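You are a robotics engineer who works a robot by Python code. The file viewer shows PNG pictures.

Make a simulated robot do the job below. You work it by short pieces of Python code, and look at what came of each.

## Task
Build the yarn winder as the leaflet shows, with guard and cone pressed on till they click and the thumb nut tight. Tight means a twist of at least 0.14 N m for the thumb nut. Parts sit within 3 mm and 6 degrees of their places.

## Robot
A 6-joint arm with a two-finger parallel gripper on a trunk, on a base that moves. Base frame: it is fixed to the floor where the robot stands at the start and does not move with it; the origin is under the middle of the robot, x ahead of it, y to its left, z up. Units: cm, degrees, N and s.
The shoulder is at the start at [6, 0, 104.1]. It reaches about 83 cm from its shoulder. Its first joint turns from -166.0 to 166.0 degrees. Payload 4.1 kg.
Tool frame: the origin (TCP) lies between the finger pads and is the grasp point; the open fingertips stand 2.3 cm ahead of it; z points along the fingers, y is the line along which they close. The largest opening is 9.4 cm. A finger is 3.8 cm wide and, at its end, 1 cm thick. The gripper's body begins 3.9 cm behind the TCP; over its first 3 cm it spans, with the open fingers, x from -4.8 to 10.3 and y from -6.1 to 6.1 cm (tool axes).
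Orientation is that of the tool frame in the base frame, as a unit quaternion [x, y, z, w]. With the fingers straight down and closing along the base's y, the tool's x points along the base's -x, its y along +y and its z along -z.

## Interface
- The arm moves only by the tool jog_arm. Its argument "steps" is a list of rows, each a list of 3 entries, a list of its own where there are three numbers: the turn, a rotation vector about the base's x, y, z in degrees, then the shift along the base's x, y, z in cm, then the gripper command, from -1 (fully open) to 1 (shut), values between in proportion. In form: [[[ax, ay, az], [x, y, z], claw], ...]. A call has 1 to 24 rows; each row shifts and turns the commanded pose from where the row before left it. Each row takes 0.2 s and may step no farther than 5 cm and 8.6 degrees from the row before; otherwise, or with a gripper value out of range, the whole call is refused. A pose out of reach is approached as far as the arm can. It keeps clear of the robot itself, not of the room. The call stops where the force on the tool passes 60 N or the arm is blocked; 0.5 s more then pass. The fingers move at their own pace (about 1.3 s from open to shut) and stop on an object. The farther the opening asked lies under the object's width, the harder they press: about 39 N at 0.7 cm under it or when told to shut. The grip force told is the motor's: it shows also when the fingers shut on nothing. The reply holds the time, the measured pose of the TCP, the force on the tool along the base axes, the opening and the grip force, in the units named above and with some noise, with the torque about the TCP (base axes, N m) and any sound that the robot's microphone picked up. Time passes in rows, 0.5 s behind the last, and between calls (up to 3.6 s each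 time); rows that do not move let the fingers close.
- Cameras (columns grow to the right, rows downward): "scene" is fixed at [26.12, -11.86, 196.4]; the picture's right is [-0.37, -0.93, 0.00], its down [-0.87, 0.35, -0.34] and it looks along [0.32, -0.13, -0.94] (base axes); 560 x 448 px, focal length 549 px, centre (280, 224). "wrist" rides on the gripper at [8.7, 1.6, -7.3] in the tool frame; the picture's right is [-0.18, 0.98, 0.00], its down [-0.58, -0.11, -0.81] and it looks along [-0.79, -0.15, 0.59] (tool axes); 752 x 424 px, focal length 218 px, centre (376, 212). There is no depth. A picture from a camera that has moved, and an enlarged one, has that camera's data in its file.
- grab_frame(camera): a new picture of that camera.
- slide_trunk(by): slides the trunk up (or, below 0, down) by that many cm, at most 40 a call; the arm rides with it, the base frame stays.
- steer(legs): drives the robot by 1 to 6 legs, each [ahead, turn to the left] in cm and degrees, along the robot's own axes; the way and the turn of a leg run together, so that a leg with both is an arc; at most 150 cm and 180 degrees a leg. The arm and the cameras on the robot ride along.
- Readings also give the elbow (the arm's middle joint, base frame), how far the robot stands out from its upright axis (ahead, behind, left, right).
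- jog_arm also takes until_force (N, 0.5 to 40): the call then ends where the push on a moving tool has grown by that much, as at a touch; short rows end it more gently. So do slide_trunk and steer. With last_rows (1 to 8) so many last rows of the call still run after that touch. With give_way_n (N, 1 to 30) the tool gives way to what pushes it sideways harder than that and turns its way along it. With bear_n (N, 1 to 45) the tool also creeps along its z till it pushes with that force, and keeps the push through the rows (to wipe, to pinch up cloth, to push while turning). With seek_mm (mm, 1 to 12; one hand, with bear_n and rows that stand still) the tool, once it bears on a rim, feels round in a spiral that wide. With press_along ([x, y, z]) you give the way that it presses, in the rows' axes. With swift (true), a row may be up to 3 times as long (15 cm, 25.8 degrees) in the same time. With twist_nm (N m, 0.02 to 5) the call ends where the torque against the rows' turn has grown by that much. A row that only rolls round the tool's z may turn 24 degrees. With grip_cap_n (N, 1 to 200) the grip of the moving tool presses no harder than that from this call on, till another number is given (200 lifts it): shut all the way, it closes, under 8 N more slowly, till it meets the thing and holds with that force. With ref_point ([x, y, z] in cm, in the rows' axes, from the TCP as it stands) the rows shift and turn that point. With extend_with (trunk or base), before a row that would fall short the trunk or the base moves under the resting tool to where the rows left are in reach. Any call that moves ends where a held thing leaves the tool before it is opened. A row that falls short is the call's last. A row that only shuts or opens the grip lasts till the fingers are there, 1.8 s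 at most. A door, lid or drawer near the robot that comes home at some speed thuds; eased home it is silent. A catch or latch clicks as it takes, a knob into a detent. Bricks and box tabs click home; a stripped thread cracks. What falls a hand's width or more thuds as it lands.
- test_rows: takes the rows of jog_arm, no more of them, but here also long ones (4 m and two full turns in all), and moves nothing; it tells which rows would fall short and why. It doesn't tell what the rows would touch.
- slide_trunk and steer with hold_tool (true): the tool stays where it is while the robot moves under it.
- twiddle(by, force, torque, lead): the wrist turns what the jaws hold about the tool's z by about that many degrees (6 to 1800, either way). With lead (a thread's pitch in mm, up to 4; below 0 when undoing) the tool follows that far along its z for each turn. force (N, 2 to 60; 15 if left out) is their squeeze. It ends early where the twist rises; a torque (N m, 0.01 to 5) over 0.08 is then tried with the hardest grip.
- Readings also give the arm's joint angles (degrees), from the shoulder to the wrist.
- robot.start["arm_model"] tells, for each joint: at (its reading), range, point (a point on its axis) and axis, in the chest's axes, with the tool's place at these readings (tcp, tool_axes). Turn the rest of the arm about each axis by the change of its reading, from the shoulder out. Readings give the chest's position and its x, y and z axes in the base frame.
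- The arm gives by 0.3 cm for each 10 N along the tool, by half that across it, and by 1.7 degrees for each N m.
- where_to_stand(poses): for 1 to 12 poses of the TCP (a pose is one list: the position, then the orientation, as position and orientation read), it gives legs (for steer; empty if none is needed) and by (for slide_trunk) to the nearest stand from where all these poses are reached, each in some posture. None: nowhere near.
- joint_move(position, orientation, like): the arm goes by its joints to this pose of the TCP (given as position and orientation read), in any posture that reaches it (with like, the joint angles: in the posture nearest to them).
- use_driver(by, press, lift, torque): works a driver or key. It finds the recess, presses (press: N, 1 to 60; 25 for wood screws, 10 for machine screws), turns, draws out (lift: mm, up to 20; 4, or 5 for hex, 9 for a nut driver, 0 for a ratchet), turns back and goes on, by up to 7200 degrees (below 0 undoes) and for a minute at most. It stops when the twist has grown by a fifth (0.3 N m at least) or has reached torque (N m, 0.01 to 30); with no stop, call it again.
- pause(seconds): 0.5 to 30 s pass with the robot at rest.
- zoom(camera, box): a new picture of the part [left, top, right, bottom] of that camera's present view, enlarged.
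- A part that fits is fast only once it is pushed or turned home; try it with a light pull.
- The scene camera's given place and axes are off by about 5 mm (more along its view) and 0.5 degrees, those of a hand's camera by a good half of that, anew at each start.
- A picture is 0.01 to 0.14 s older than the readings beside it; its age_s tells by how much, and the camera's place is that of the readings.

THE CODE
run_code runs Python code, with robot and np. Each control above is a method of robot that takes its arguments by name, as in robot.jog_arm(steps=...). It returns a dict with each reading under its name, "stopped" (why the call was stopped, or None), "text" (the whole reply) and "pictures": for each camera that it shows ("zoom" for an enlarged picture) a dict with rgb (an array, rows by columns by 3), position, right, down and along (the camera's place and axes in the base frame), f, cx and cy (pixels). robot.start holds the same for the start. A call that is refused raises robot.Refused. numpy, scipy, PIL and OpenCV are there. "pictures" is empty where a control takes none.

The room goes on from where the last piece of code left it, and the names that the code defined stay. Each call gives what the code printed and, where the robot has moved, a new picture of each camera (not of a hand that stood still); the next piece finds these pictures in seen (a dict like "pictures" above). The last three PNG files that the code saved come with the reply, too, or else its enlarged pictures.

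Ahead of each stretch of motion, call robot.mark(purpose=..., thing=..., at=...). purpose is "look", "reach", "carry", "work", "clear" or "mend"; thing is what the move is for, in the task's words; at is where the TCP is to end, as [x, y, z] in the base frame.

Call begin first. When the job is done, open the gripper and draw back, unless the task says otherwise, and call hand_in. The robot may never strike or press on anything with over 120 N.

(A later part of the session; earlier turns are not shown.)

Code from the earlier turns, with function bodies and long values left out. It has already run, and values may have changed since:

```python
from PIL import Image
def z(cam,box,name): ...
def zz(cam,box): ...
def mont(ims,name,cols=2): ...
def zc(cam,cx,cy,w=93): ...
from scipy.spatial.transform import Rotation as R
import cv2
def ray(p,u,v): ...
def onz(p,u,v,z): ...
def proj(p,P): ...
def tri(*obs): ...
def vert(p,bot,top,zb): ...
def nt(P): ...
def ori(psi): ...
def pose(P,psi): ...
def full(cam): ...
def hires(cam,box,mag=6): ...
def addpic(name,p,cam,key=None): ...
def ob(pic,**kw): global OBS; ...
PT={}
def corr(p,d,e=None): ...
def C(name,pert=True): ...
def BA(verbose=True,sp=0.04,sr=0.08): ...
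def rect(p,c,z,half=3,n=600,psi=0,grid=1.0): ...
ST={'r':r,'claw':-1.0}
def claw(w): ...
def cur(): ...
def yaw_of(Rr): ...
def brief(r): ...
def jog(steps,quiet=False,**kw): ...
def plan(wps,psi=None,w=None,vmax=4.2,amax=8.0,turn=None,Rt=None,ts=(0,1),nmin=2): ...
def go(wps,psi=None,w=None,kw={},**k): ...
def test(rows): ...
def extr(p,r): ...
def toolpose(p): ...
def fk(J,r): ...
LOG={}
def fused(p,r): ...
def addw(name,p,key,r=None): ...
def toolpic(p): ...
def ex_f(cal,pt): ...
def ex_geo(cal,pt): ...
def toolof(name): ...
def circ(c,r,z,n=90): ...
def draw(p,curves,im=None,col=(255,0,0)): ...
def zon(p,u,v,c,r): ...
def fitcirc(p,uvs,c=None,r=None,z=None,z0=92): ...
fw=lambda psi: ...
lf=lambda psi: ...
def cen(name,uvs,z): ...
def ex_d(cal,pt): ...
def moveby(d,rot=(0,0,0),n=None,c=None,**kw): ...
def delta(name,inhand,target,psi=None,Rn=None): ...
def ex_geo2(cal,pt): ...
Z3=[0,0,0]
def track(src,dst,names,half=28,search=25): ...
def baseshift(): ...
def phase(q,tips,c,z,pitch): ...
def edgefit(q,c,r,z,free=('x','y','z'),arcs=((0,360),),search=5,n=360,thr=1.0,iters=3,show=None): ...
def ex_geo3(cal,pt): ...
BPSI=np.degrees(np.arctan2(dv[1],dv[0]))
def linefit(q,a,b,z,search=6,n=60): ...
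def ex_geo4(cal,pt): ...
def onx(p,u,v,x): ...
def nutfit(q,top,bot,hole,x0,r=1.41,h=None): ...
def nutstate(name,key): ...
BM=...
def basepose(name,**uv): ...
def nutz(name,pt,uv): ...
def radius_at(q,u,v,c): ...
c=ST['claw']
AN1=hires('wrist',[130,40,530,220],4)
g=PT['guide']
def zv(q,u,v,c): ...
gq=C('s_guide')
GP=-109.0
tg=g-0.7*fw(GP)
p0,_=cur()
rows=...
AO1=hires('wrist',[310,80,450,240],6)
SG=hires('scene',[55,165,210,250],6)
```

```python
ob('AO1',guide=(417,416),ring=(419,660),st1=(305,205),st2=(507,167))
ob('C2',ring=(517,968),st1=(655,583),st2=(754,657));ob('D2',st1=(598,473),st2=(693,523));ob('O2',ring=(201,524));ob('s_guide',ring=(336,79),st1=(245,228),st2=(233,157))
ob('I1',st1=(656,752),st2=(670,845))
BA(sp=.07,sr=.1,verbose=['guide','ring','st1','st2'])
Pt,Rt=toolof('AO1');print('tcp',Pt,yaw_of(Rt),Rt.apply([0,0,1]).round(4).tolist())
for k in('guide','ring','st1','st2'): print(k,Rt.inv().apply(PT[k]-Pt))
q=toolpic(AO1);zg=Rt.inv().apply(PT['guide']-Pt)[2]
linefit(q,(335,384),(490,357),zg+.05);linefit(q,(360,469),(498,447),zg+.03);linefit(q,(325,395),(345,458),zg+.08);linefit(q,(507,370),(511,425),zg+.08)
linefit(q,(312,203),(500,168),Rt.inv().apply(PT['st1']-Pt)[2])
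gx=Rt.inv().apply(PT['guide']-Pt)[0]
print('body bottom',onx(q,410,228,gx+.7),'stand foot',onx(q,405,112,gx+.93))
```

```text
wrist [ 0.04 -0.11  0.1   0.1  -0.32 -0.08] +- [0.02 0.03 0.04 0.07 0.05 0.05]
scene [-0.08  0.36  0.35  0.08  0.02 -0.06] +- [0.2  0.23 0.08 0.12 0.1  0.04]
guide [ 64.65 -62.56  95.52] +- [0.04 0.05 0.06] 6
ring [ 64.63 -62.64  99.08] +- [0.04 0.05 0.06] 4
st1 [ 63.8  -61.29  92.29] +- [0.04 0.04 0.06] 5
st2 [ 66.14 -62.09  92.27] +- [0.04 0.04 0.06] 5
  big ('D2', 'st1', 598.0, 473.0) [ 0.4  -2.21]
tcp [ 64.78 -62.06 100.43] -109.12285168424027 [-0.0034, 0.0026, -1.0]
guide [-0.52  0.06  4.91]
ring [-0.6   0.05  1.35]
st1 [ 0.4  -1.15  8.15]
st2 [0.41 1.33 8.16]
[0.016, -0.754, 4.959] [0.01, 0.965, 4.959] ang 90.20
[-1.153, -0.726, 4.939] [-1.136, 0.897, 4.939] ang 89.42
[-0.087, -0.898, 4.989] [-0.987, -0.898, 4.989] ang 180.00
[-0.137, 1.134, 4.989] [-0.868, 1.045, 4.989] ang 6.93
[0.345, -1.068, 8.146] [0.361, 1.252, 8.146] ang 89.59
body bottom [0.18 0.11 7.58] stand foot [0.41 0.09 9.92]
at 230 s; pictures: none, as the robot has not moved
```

```python
d=Rt.apply([.1,.09,3.85]);print(d)
c=claw(3.4)
jog([[[-.1,-.15,0],[d[0],d[1],-1.3],c],[Z3,[0,0,-1.3],c],[Z3,[0,0,-.85],c],[Z3,[0,0,d[2]+3.45],c]],quiet=True)
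r=jog([[Z3,Z3,1]])
AP1=hires('wrist',[310,100,450,255],6);addw('AP1',AP1,'w41');Image.fromarray(AP1['rgb']).save('a.png')
```

```text
[ 0.1   0.08 -3.85]
t 232.1 pos [64.97, -61.77, 96.42] psi -109.12 z [-0.0039, 0.0021, -1.0] F [-0.4, -0.2, -0.5] Tq [-0.01, 0.01, -0.01] w 1.88 gf 38.8 J [31.8, 59.9, 0.0, 54.1, 0.0, 66.2, 58.5] stopped None
   mean force [0.15, -0.23, -0.14]
   joints allow a turn about the tool's z of [110.0, -230.0]
at 232 s; pictures: scene, wrist, a.png
```

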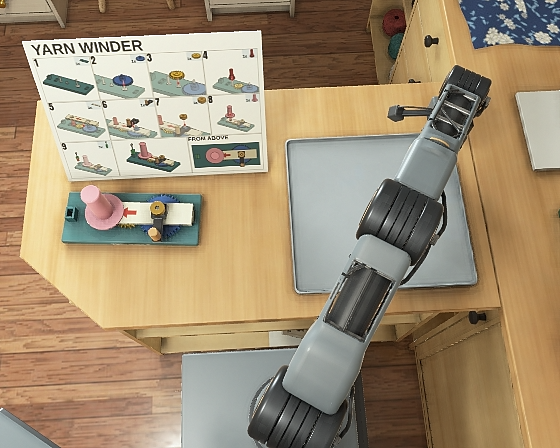

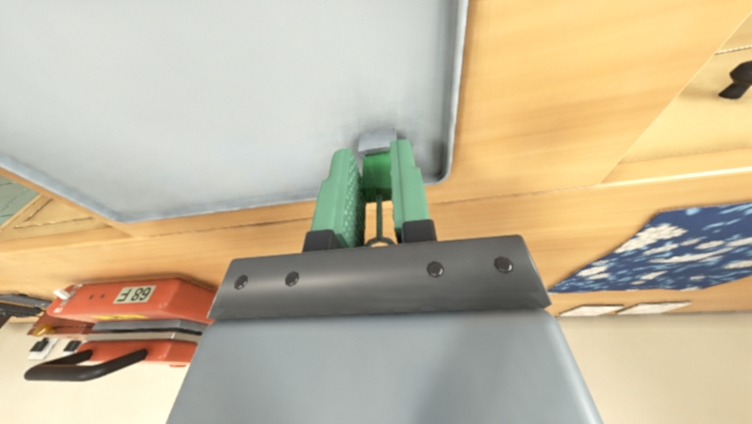

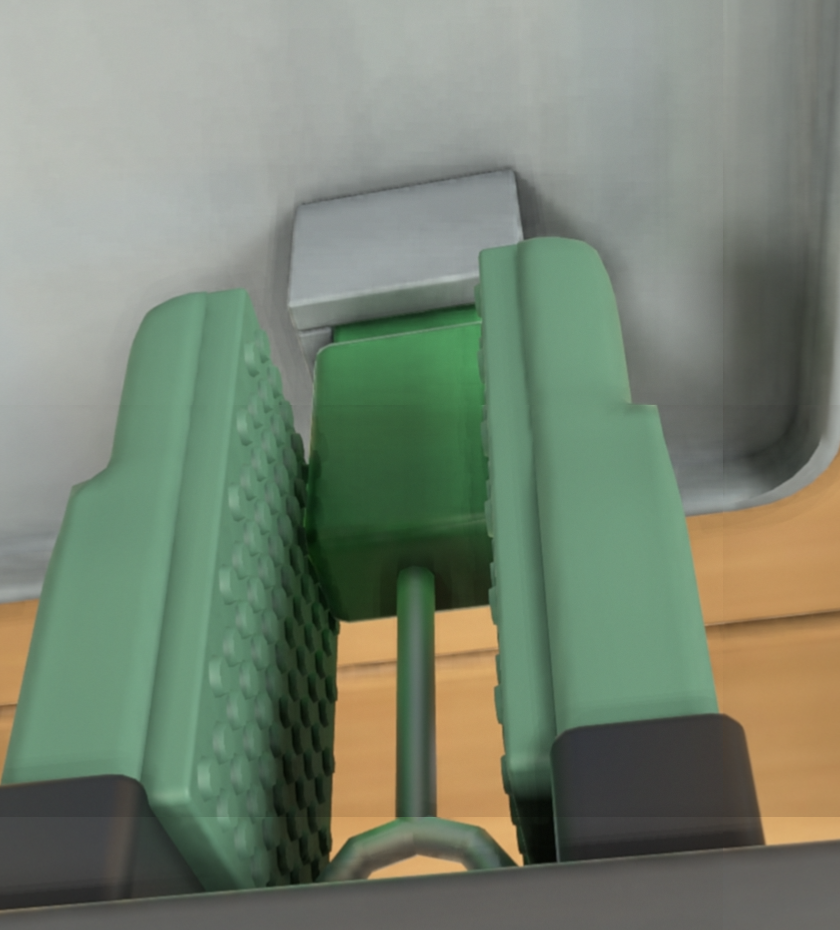

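```python
SC=np.mean([BM[k] for k in('so1','so2','so3','so4')],0);print(SC)
SP=BPSI-180-.2;tg=SC-.66*fw(SP)
robot.mark(purpose='carry',thing='yarn guide',at=[tg[0],tg[1],97.7])
c=ST['claw']
r=jog([[Z3,[0,0,.4],c],[Z3,[0,0,.7],c],[Z3,[0,0,1.0],c],[Z3,[0,0,1.4],c]])
AQ1=hires('wrist',[310,80,450,255],6);addw('AQ1',AQ1,'w42');Image.fromarray(AQ1['rgb']).save('a.png')
```

```text
[78.77 12.31 93.74]
t 233.5 pos [65.03, -61.79, 99.97] psi -109.12 z [-0.0039, 0.0021, -1.0] F [0.6, 0.6, -0.1] Tq [-0.02, 0.04, 0.02] w 1.88 gf 38.8 J [31.7, 57.4, 0.0, 52.7, 0.0, 70.1, 58.5] stopped None
   joints allow a turn about the tool's z of [110.0, -230.0]
at 233 s; pictures: scene, wrist, a.png
```

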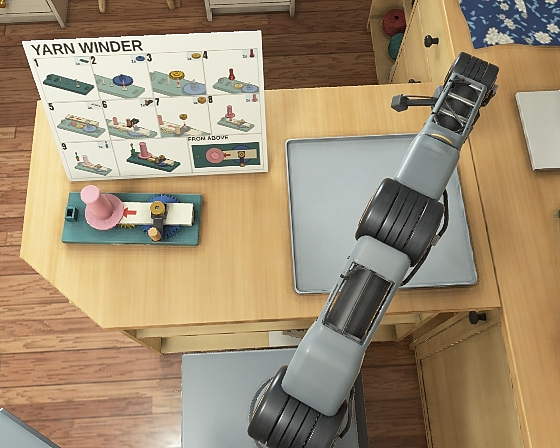

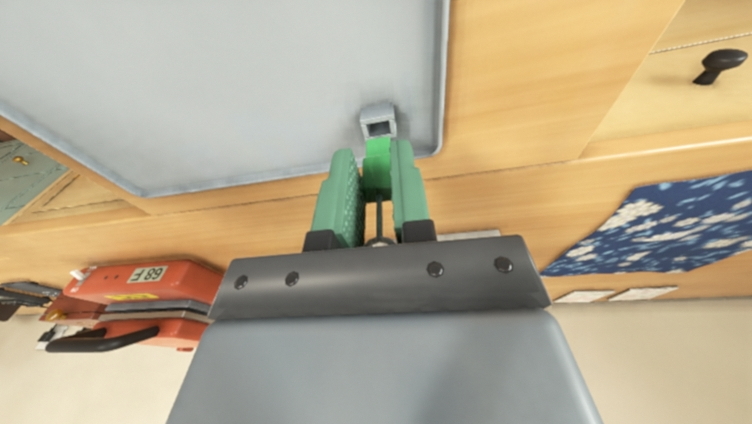

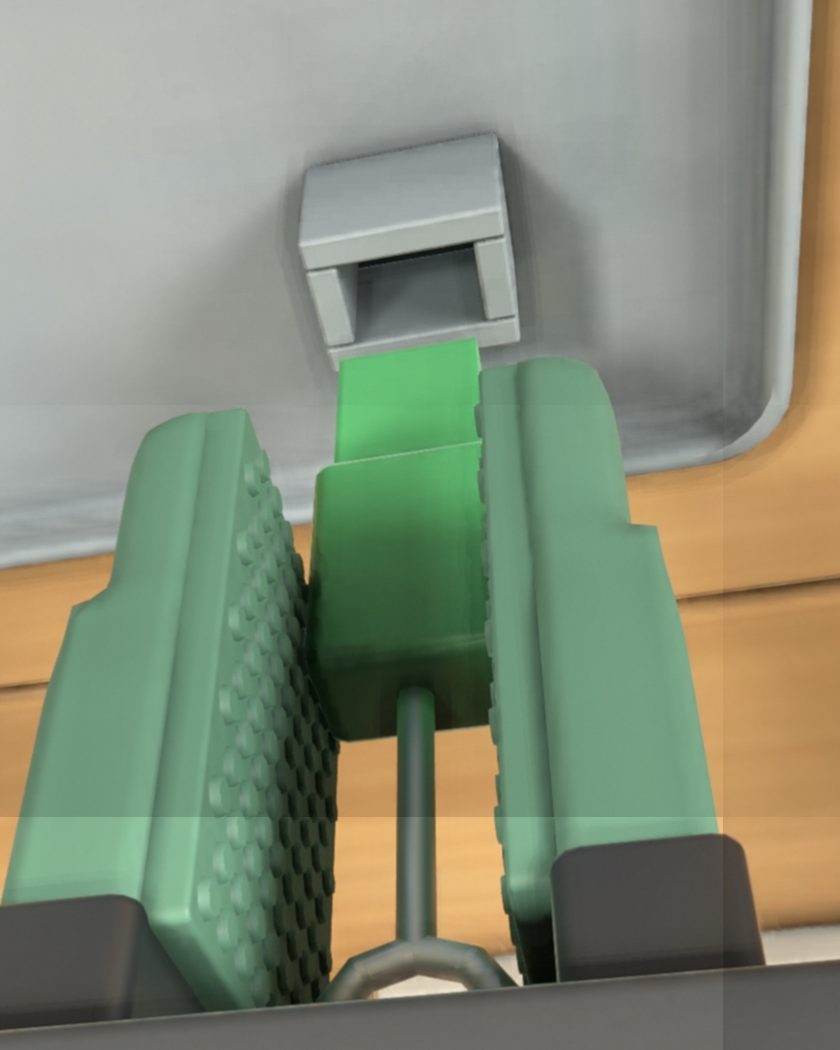

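```python
ob('AP1',guide=(416,578),st1=(288,307));ob('AQ1',st1=(299,245),st2=(501,206))
BA(sp=.07,sr=.1,verbose=[])
Pt,Rt=toolof('AP1');gh=Rt.inv().apply(PT['guide']-Pt);print('guide in tool',gh,Rt.apply([0,0,1]).round(4).tolist(),'stand corner',Rt.inv().apply(PT['st1']-Pt),'tray z in tool',Pt[2]-90.54)
q=toolpic(AQ1)
for x_ in(-.3,-.2,-.1): 
    A,B=onx(q,340,362,x_),onx(q,478,338,x_);print(x_,A,B,B[1]-A[1])
print('rod',[onx(q,*uv,gh[0]) for uv in((416,700),(416,935))],'body bottom',onx(q,400,454,gh[0]+.7))
p0,_=cur()
rows=plan([(64.3,-58,104.5),(63,-40,107),(66,0,107.5),(74.5,13,106.3),(tg[0]-.3,tg[1]+.3,104),(tg[0],tg[1],101.0)],SP,ts=(.1,.8))
print(len(rows));test(rows);r=jog(rows)
AR1=hires('wrist',[280,60,480,255],6);addw('AR1',AR1,'w43');Image.fromarray(AR1['rgb']).save('a.png')
q=C('AR1');print({k:proj(q,BM[k]) for k in('so1','so2','so3','so4')})
```

```text
guide in tool [-0.78 -0.02  1.02] [-0.0035, 0.0023, -1.0] stand corner [ 0.14 -1.22  4.24] tray z in tool 5.980670451206976
-0.3 [-0.3  -0.8   5.86] [-0.3   0.81  5.89] 1.6130879195447858
-0.2 [-0.2  -0.77  5.71] [-0.2   0.82  5.74] 1.5951195810870877
-0.1 [-0.1  -0.75  5.57] [-0.1   0.83  5.6 ] 1.5771512426293897
rod [array([-0.78, -0.02,  1.01]), array([-0.78, -0.03, -1.58])] body bottom [-0.08 -0.05  3.79]
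23
every row is in reach
t 238.5 pos [78.89, 12.55, 100.88] psi -112.59 z [0.0028, -0.0006, -1.0] F [-0.5, -0.5, 0.5] Tq [0.01, -0.01, -0.01] w 1.88 gf 38.7 J [-46.2, 52.0, 0.0, 60.9, -0.1, 66.9, 140.0] stopped None
   joints allow a turn about the tool's z of [30.0, -310.0]
{'so1': array([501.37, 483.66]), 'so2': array([466.68, 350.39]), 'so3': array([672.09, 312.5 ]), 'so4': array([691.56, 449.64])}
at 238 s; pictures: scene, wrist, a.png
```

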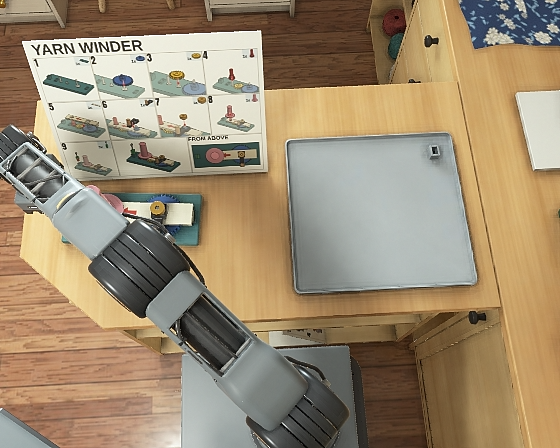

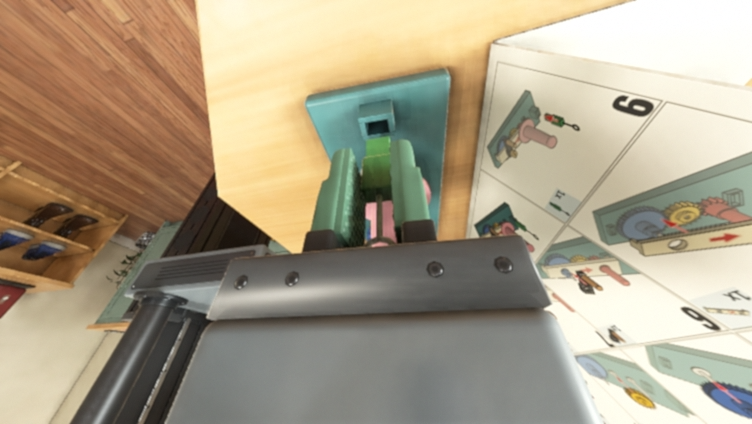

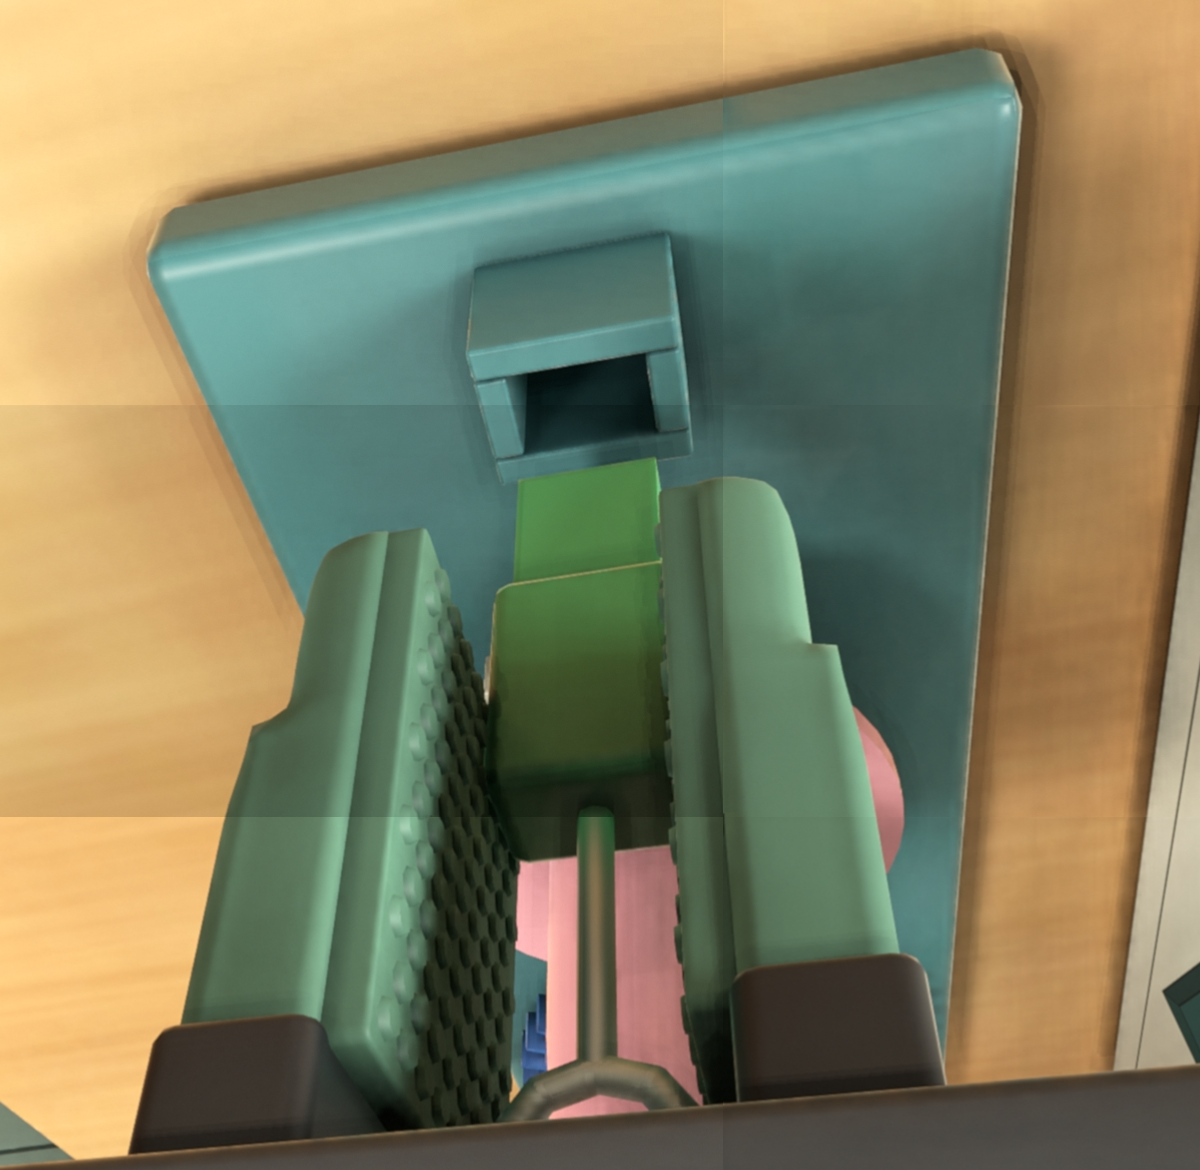

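```python
Pt,Rt=basepose('AR1',so1=(500,484),so2=(467,353),so3=(677,314),so4=(693,454))
st=Rt.inv().apply(SC-Pt);print('tcp',Pt,yaw_of(Rt),Rt.apply([0,0,1]).round(4).tolist(),'socket in tool',st)
q=toolpic(AR1)
inn=np.array([onz(q,*uv,st[2]) for uv in((506,377),(647,353),(657,433),(525,455))]);print(inn,inn.mean(0))
linefit(q,(156,285),(298,610),st[2]+2.1);linefit(q,(1021,110),(955,950),st[2]+2.1)
Pa,Ra=toolof('AQ1');zs=Ra.inv().apply(PT['st1']-Pa)[2];qa=toolpic(AQ1)
inn=np.array([onz(qa,*uv,zs) for uv in((336,266),(473,242),(488,320),(355,341))]);print('stand',inn,inn.mean(0),Ra.apply([0,0,1]).round(4).tolist())
```

```text
resid px 2.3 [-0.1   0.02 -0.08  0.02 -0.01  0.5 ]
tcp [ 78.88  12.52 100.85] -112.08214362221905 [0.0025, 0.0004, -1.0] socket in tool [-0.25 -0.04  7.11]
[[ 0.28 -0.88  7.11]
 [ 0.27  0.8   7.11]
 [-0.79  0.77  7.11]
 [-0.79 -0.89  7.11]] [-0.26 -0.05  7.11]
[1.105, -5.397, 9.212] [-4.283, -5.421, 9.212] ang 0.26
[1.181, 5.35, 9.212] [-16.035, 5.267, 9.212] ang 0.28
stand [[-0.23 -0.89  7.74]
 [-0.23  0.82  7.74]
 [-1.34  0.86  7.74]
 [-1.32 -0.89  7.74]] [-0.78 -0.03  7.74] [-0.0034, 0.0026, -1.0]
at 238 s; pictures: none, as the robot has not moved
```

```python
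Rn=R.from_rotvec([.0018,.002,0])*ori(yaw_of(Rt)-.27)
d,rot=delta('AR1',[-.78,0.0,5.84],SC+Rt.apply([-.01,-.01,0]),Rn=Rn);print(d,rot)
c=ST['claw']
rows=[[rot,[d[0],d[1],-.45],c],[Z3,[0,0,-.35],c]]+[[Z3,[0,0,-.17],c]]*5+[[Z3,[0,0,-.3],c]]*4+[[Z3,[0,0,-.13],c]]*8
r=jog(rows,until_force=7)
AS1=hires('wrist',[280,80,480,255],6);addw('AS1',AS1,'w44');Image.fromarray(AS1['rgb']).save('a.png')
```

```text
[ 0.18  0.5  -1.27] [ 0.08  0.26 -0.27]
t 240.8 pos [79.18, 13.34, 99.84] psi -112.68 z [0.0017, 0.0011, -1.0] F [-0.3, -0.8, 1.3] Tq [-0.02, 0.03, 0.04] w 1.88 gf 38.9 J [-46.6, 54.1, 0.0, 59.1, 0.0, 66.6, 140.5] stopped stopped in row 9: the force on the tool changed by as much as was asked; the commanded pose now lies on the row's line, as far along as the tool got
   joints allow a turn about the tool's z of [30.0, -310.0]
   stopped in row 9 the force on the tool changed by as much as was asked; the commanded pose now lies on the row's line, as far along as the tool got
at 241 s; pictures: scene, wrist, a.png
```

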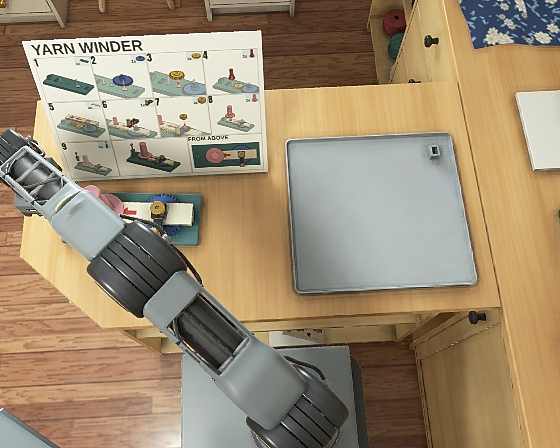

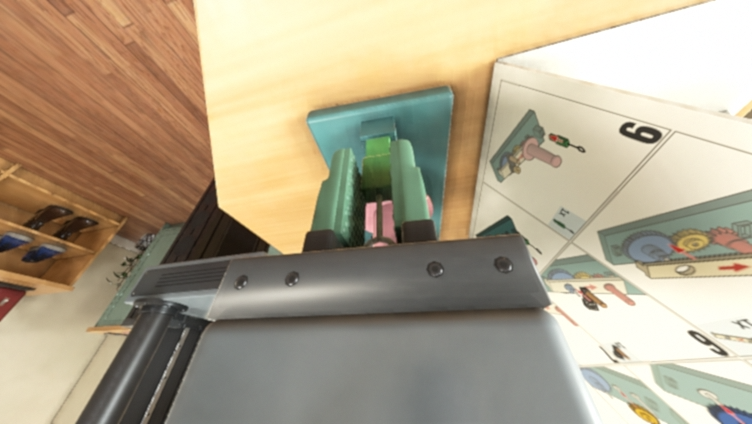

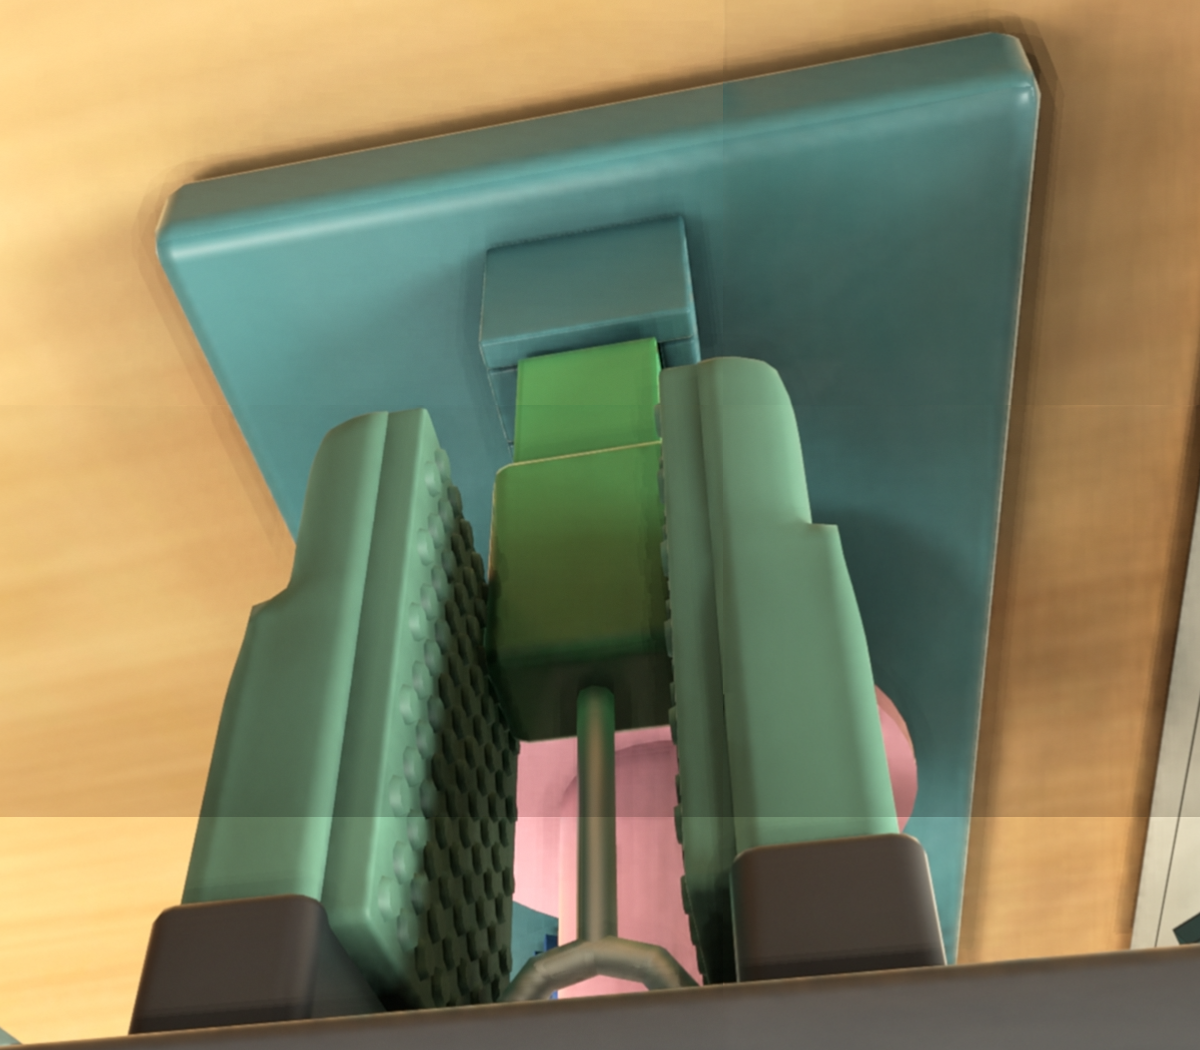

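```python
Image.fromarray(AS1['rgb'][200:480,450:730]).resize((1120,1120),Image.BICUBIC).save('a.png')
q=toolpic(AS1)
for z_ in(5.84,5.95,6.05):
    o2,o3=onz(q,480,343,z_),onz(q,692,306,z_);A,B=onz(q,519,361,z_),onz(q,657,337,z_)
    print(z_,'outer',o2,o3,'w',o3[1]-o2[1],'tenon',A,B,'dy',(o2[1]+o3[1]-A[1]-B[1])/2,'dx wall',(o2[0]+o3[0]-A[0]-B[0])/2)
o2,o3=onz(toolpic(AR1),467,353,7.11),onz(toolpic(AR1),677,314,7.11);print(o2,o3)
print(toolpose(AS1)[0]-toolpose(AR1)[0],fk(ST['r']['joint angles'],ST['r'])-fk(LOG['w43']['joint angles'],LOG['w43']));baseshift()
```

```text
5.84 outer [ 0.04 -1.19  5.84] [0.07 1.24 5.84] w 2.43355560850256 tenon [-0.27 -0.81  5.84] [-0.25  0.81  5.84] dy 0.026411974267419147 dx wall 0.3179314881787123
5.95 outer [-0.03 -1.21  5.95] [-0.01  1.24  5.95] w 2.4541597236339703 tenon [-0.35 -0.83  5.95] [-0.33  0.8   5.95] dy 0.02663559576871244 dx wall 0.32062330954636487
6.05 outer [-0.1  -1.24  6.05] [-0.07  1.24  6.05] w 2.472890737389798 tenon [-0.42 -0.85  6.05] [-0.4   0.79  6.05] dy 0.026838888042614917 dx wall 0.32307041988059293
[ 0.66 -1.25  7.11] [0.67 1.21 7.11]
[ 0.3   0.74 -1.16] [ 0.26  0.64 -1.17]
base shift px (33 px/cm) [(-2, 0, 0.52), (-16, 171, 0.52), (1, 3, 0.97), (0, 3, 0.99)]
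at 241 s; pictures: a.png
```

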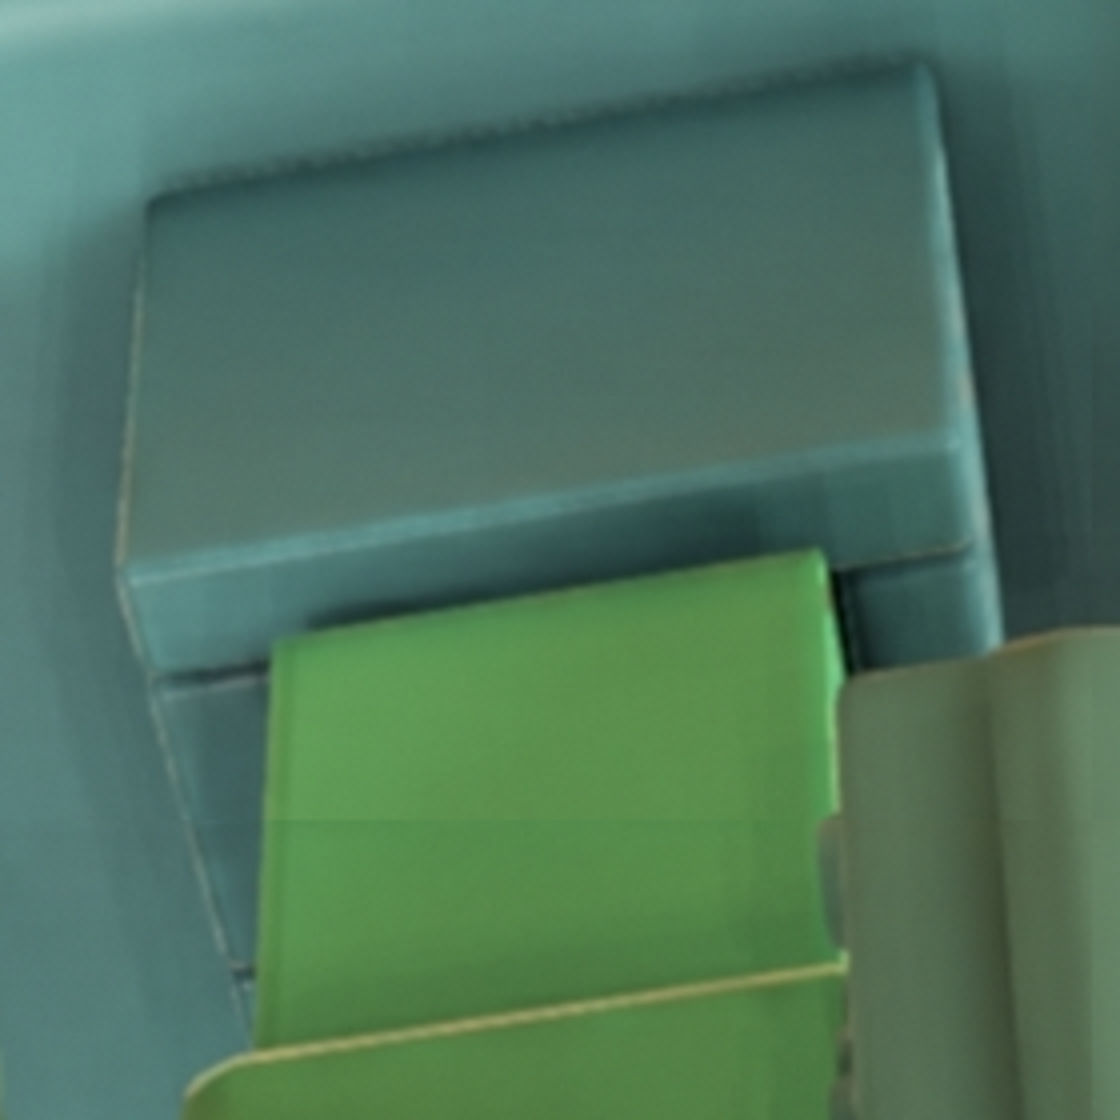

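```python
d=Rt.apply([-.12,.025,0]);d[2]=0
rows=[[Z3,[0,0,.15],c],[Z3,d,c],[Z3,[0,0,-.05],c]]+[[Z3,[0,0,-.12],c]]*4+[[Z3,[0,0,-.3],c]]*4+[[Z3,[0,0,-.13],c]]*8
r=jog(rows,until_force=7)
AT1=hires('wrist',[280,80,480,255],6);addw('AT1',AT1,'w45');Image.fromarray(AT1['rgb']).save('a.png')
```

```text
t 243.0 pos [79.13, 13.11, 99.59] psi -112.59 z [-0.0011, -0.0055, -1.0] F [-1.0, -2.2, 0.2] Tq [-0.13, 0.04, -0.04] w 1.88 gf 38.8 J [-46.7, 54.2, 0.0, 59.4, -0.3, 66.6, 140.7] stopped stopped in row 9: the force on the tool changed by as much as was asked; the commanded pose now lies on the row's line, as far along as the tool got
   joints allow a turn about the tool's z of [30.0, -310.0]
   stopped in row 9 the force on the tool changed by as much as was asked; the commanded pose now lies on the row's line, as far along as the tool got
at 243 s; pictures: scene, wrist, a.png
```

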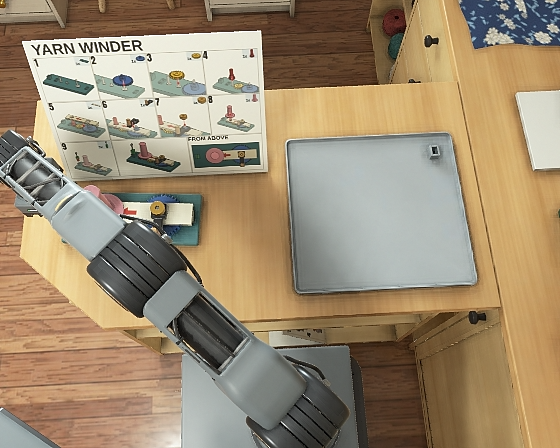

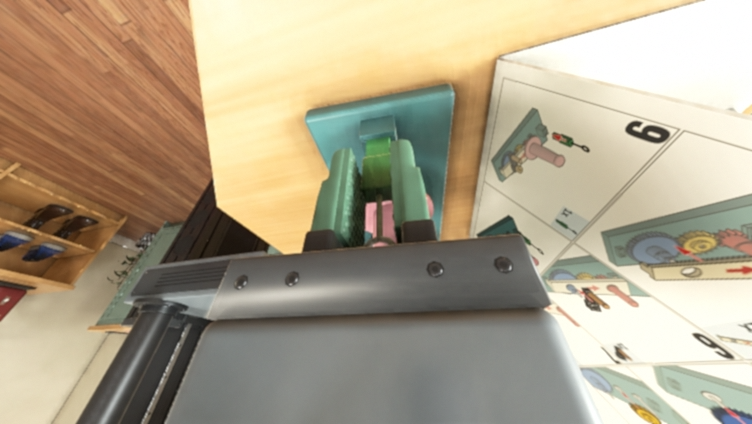

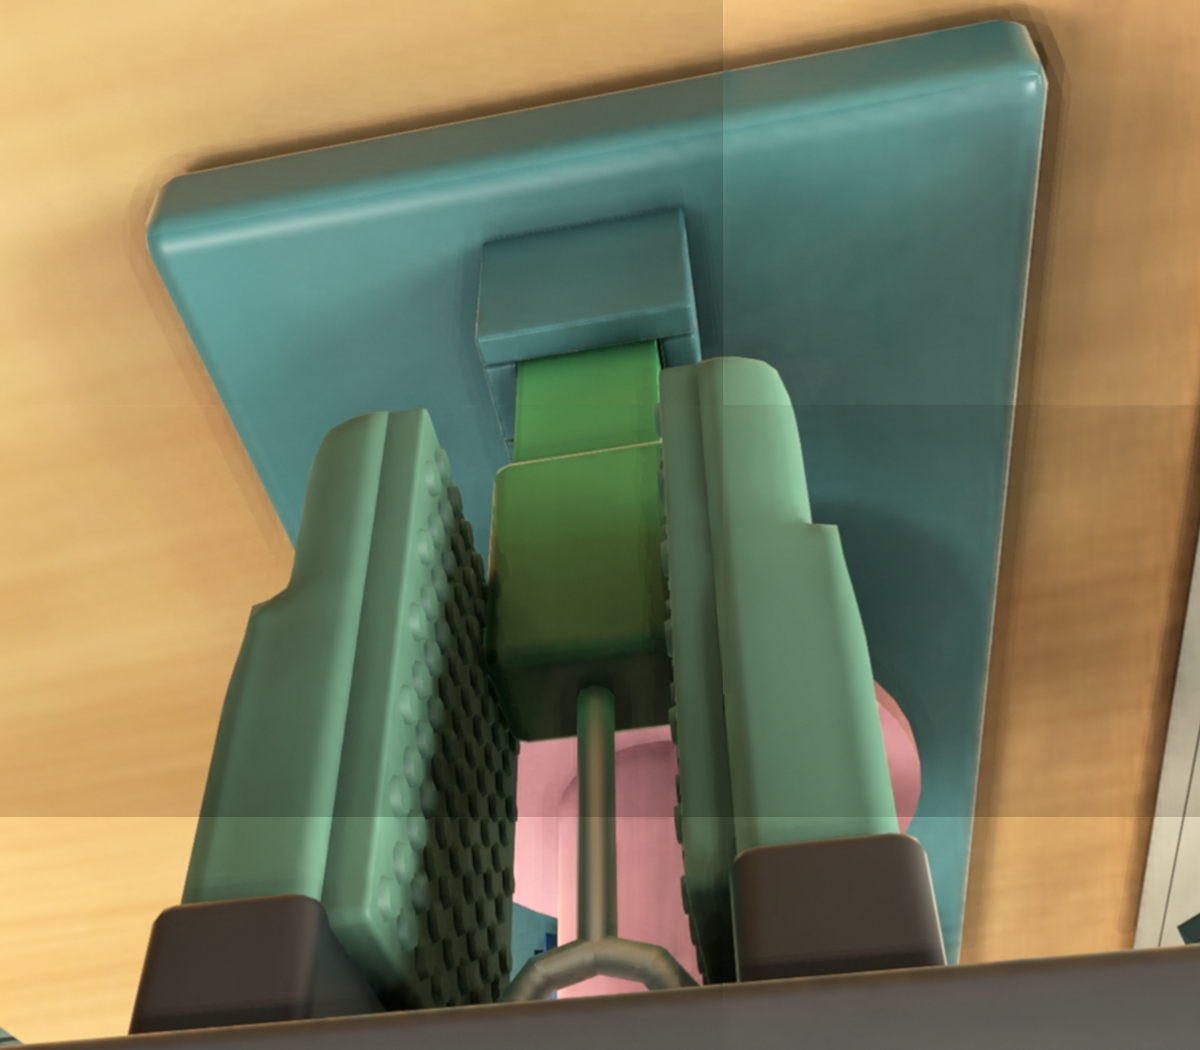

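```python
jog([[Z3,[-.035,-.075,0],c],[Z3,Z3,c],[Z3,Z3,c]])
r=jog([[Z3,Z3,c]]*3,bear_n=8,seek_mm=1.5)
AU1=hires('wrist',[280,80,480,255],6);addw('AU1',AU1,'w46');Image.fromarray(AU1['rgb']).save('a.png')
```

```text
t 243.8 pos [79.12, 13.11, 99.64] psi -112.75 z [-0.0022, -0.0039, -1.0] F [1.0, -1.0, 0.2] Tq [-0.06, -0.03, 0.0] w 1.88 gf 38.8 J [-46.6, 54.1, 0.0, 59.4, -0.1, 66.7, 140.5] stopped None
   mean force [0.56, -1.45, -0.08]
   joints allow a turn about the tool's z of [30.0, -310.0]
t 262.0 pos [78.93, 13.22, 97.79] psi -113.00 z [0.0017, 0.0011, -1.0] F [1.8, -1.1, 9.4] Tq [-0.1, -0.03, 0.02] w 1.88 gf 39.0 J [-46.6, 55.3, 0.0, 60.5, -0.1, 64.0, 140.8] stopped None
   mean force [0.56, -1.55, 7.25]
   joints allow a turn about the tool's z of [30.0, -310.0]
   the tool went since the first touch [-0.02, -0.03, 0.0]
at 262 s; pictures: scene, wrist, a.png
```

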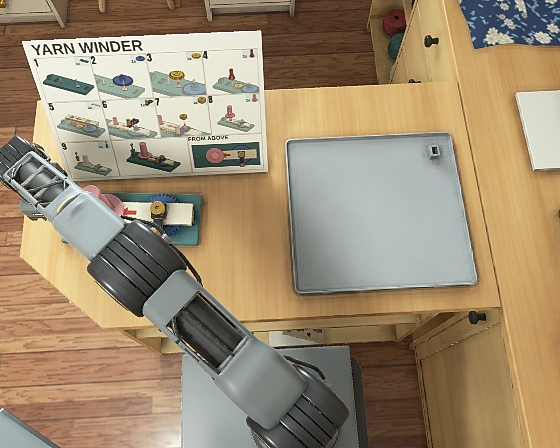

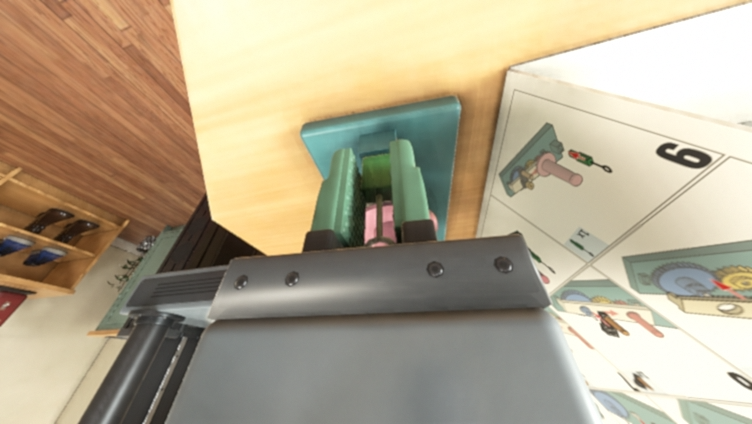

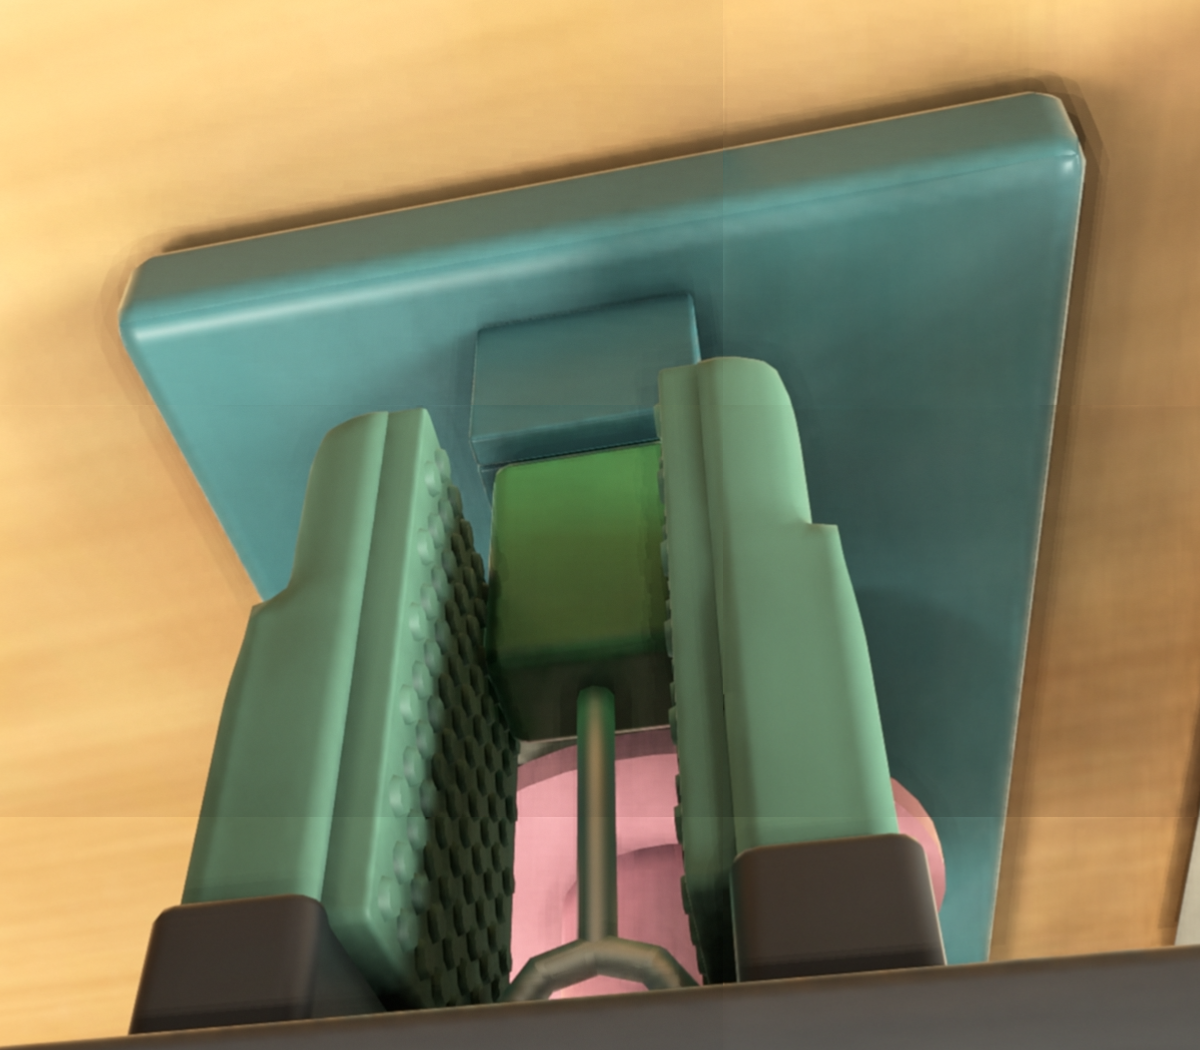

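```python
q=toolpic(AU1)
print('socket foot',onx(q,583,311,.12),'socket top',onx(q,570,427,.12),'body bottom',onx(q,580,454,-.1))
robot.mark(purpose='clear',thing='yarn guide',at=[56,-22,112])
jog([[Z3,[0,0,.22],claw(4.0)],[Z3,Z3,claw(4.0)],[Z3,Z3,claw(4.0)]])
p0,_=cur()
rows=plan([(p0[0],p0[1]+.1,103),(p0[0]-.8,p0[1],107.5),(70,5,110.5),(56,-22,112)],-90,9.4,ts=(.4,1))
for i in range(5): rows[i][2]=claw(4.0)
for i,x in enumerate(rows[:7]): print(x[0].round(1),x[1].round(2),x[2])
test(rows);r=jog(rows)
SG=hires('scene',[50,165,210,252],6);addpic('SG6',SG,'scene','S');Image.fromarray(cv2.resize(SG['rgb'],None,fx=1.5,fy=1.5,interpolation=cv2.INTER_CUBIC)).save('a.png')
mont([zz('scene',b)['rgb'] for b in ([115,128,195,192],[185,124,265,188])],'b.png')
baseshift()
```

```text
socket foot [0.12 0.02 6.01] socket top [ 0.12 -0.11  3.99] body bottom [-0.1  -0.05  3.81]
t 262.7 pos [79.03, 13.17, 97.74] psi -113.00 z [-0.0028, 0.0006, -1.0] F [0.2, -0.2, 0.6] Tq [0.0, 0.02, 0.0] w 3.97 gf 0.1 J [-46.6, 55.4, 0.0, 60.6, 0.2, 64.2, 140.7] stopped None
   mean force [0.81, 0.17, 1.13]
   joints allow a turn about the tool's z of [30.0, -310.0]
[0. 0. 0.] [0.   0.05 1.6 ] 0.14893617021276595
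[0. 0. 0.] [0.   0.05 3.2 ] 0.14893617021276595
[0. 0. 0.] [-0.45 -0.05  3.96] 0.14893617021276595
[0. 0. 0.] [-2.36 -1.49  2.45] 0.14893617021276595
[0. 0. 0.] [-2.78 -2.73  0.88] 0.14893617021276595
[0. 0. 0.] [-2.63 -2.96  0.54] -1.0
[-0.  -0.   2.6] [-2.39 -3.18  0.38] -1.0
every row is in reach
t 266.2 pos [55.83, -22.04, 111.98] psi -90.00 z [-0.0028, 0.0, -1.0] F [0.4, 0.4, 0.1] Tq [0.01, 0.01, 0.0] w 9.38 gf 0.0 J [-4.7, -7.1, 0.0, 127.4, -0.2, 59.8, 75.9] stopped None
   joints allow a turn about the tool's z of [90.0, -240.0]
base shift px (33 px/cm) [(0, 0, 0.99), (1, 0, 0.99), (1, 3, 1.0), (0, 3, 0.99)]
at 266 s; pictures: scene, wrist, a.png, b.png
```

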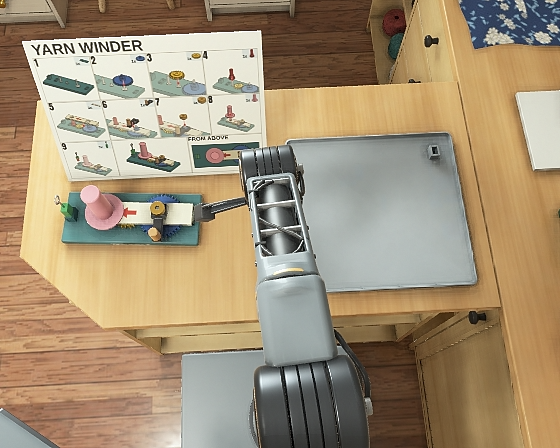

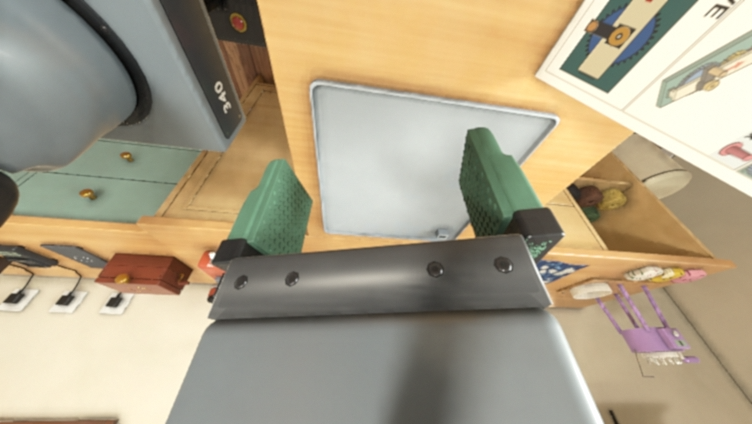

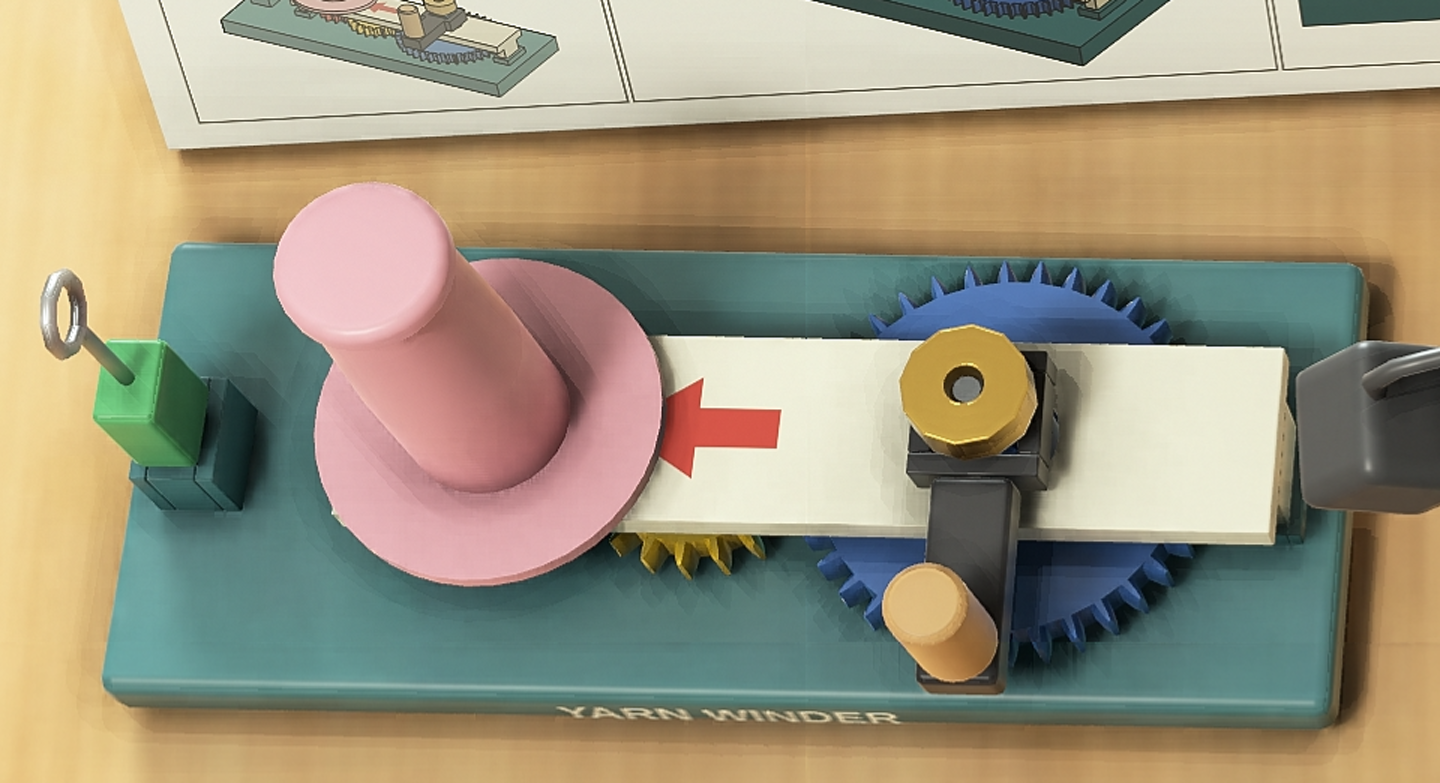

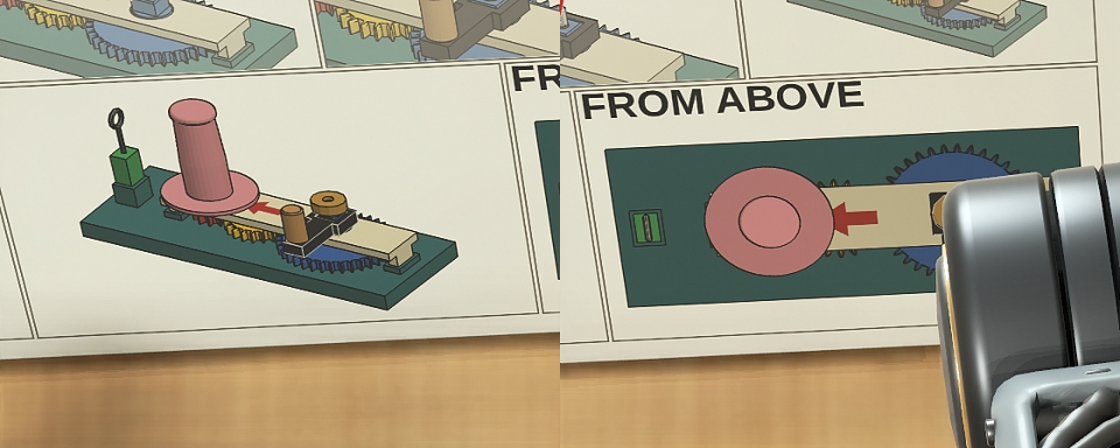

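```python
q=C('SG6')
print('guide top',zv(q,125/1.5,380/1.5,SC),'ring',zv(q,64/1.5,314/1.5,SC),'socket',SC)
print('cone top',zv(q,360/1.5,256/1.5,BM['rpost']),'nut top',zv(q,963/1.5,384/1.5,BM['bpost']+[-.06,.02,0]))
```

```text
guide top [78.73, 12.4, 96.74] ring [78.75, 12.35, 100.33] socket [78.77 12.31 93.74]
cone top [75.99, 5.64, 103.56] nut top [71.67, -4.44, 97.24]
at 266 s; pictures: none, as the robot has not moved
```

Request:
hand_in()

```text
Handed in.
```

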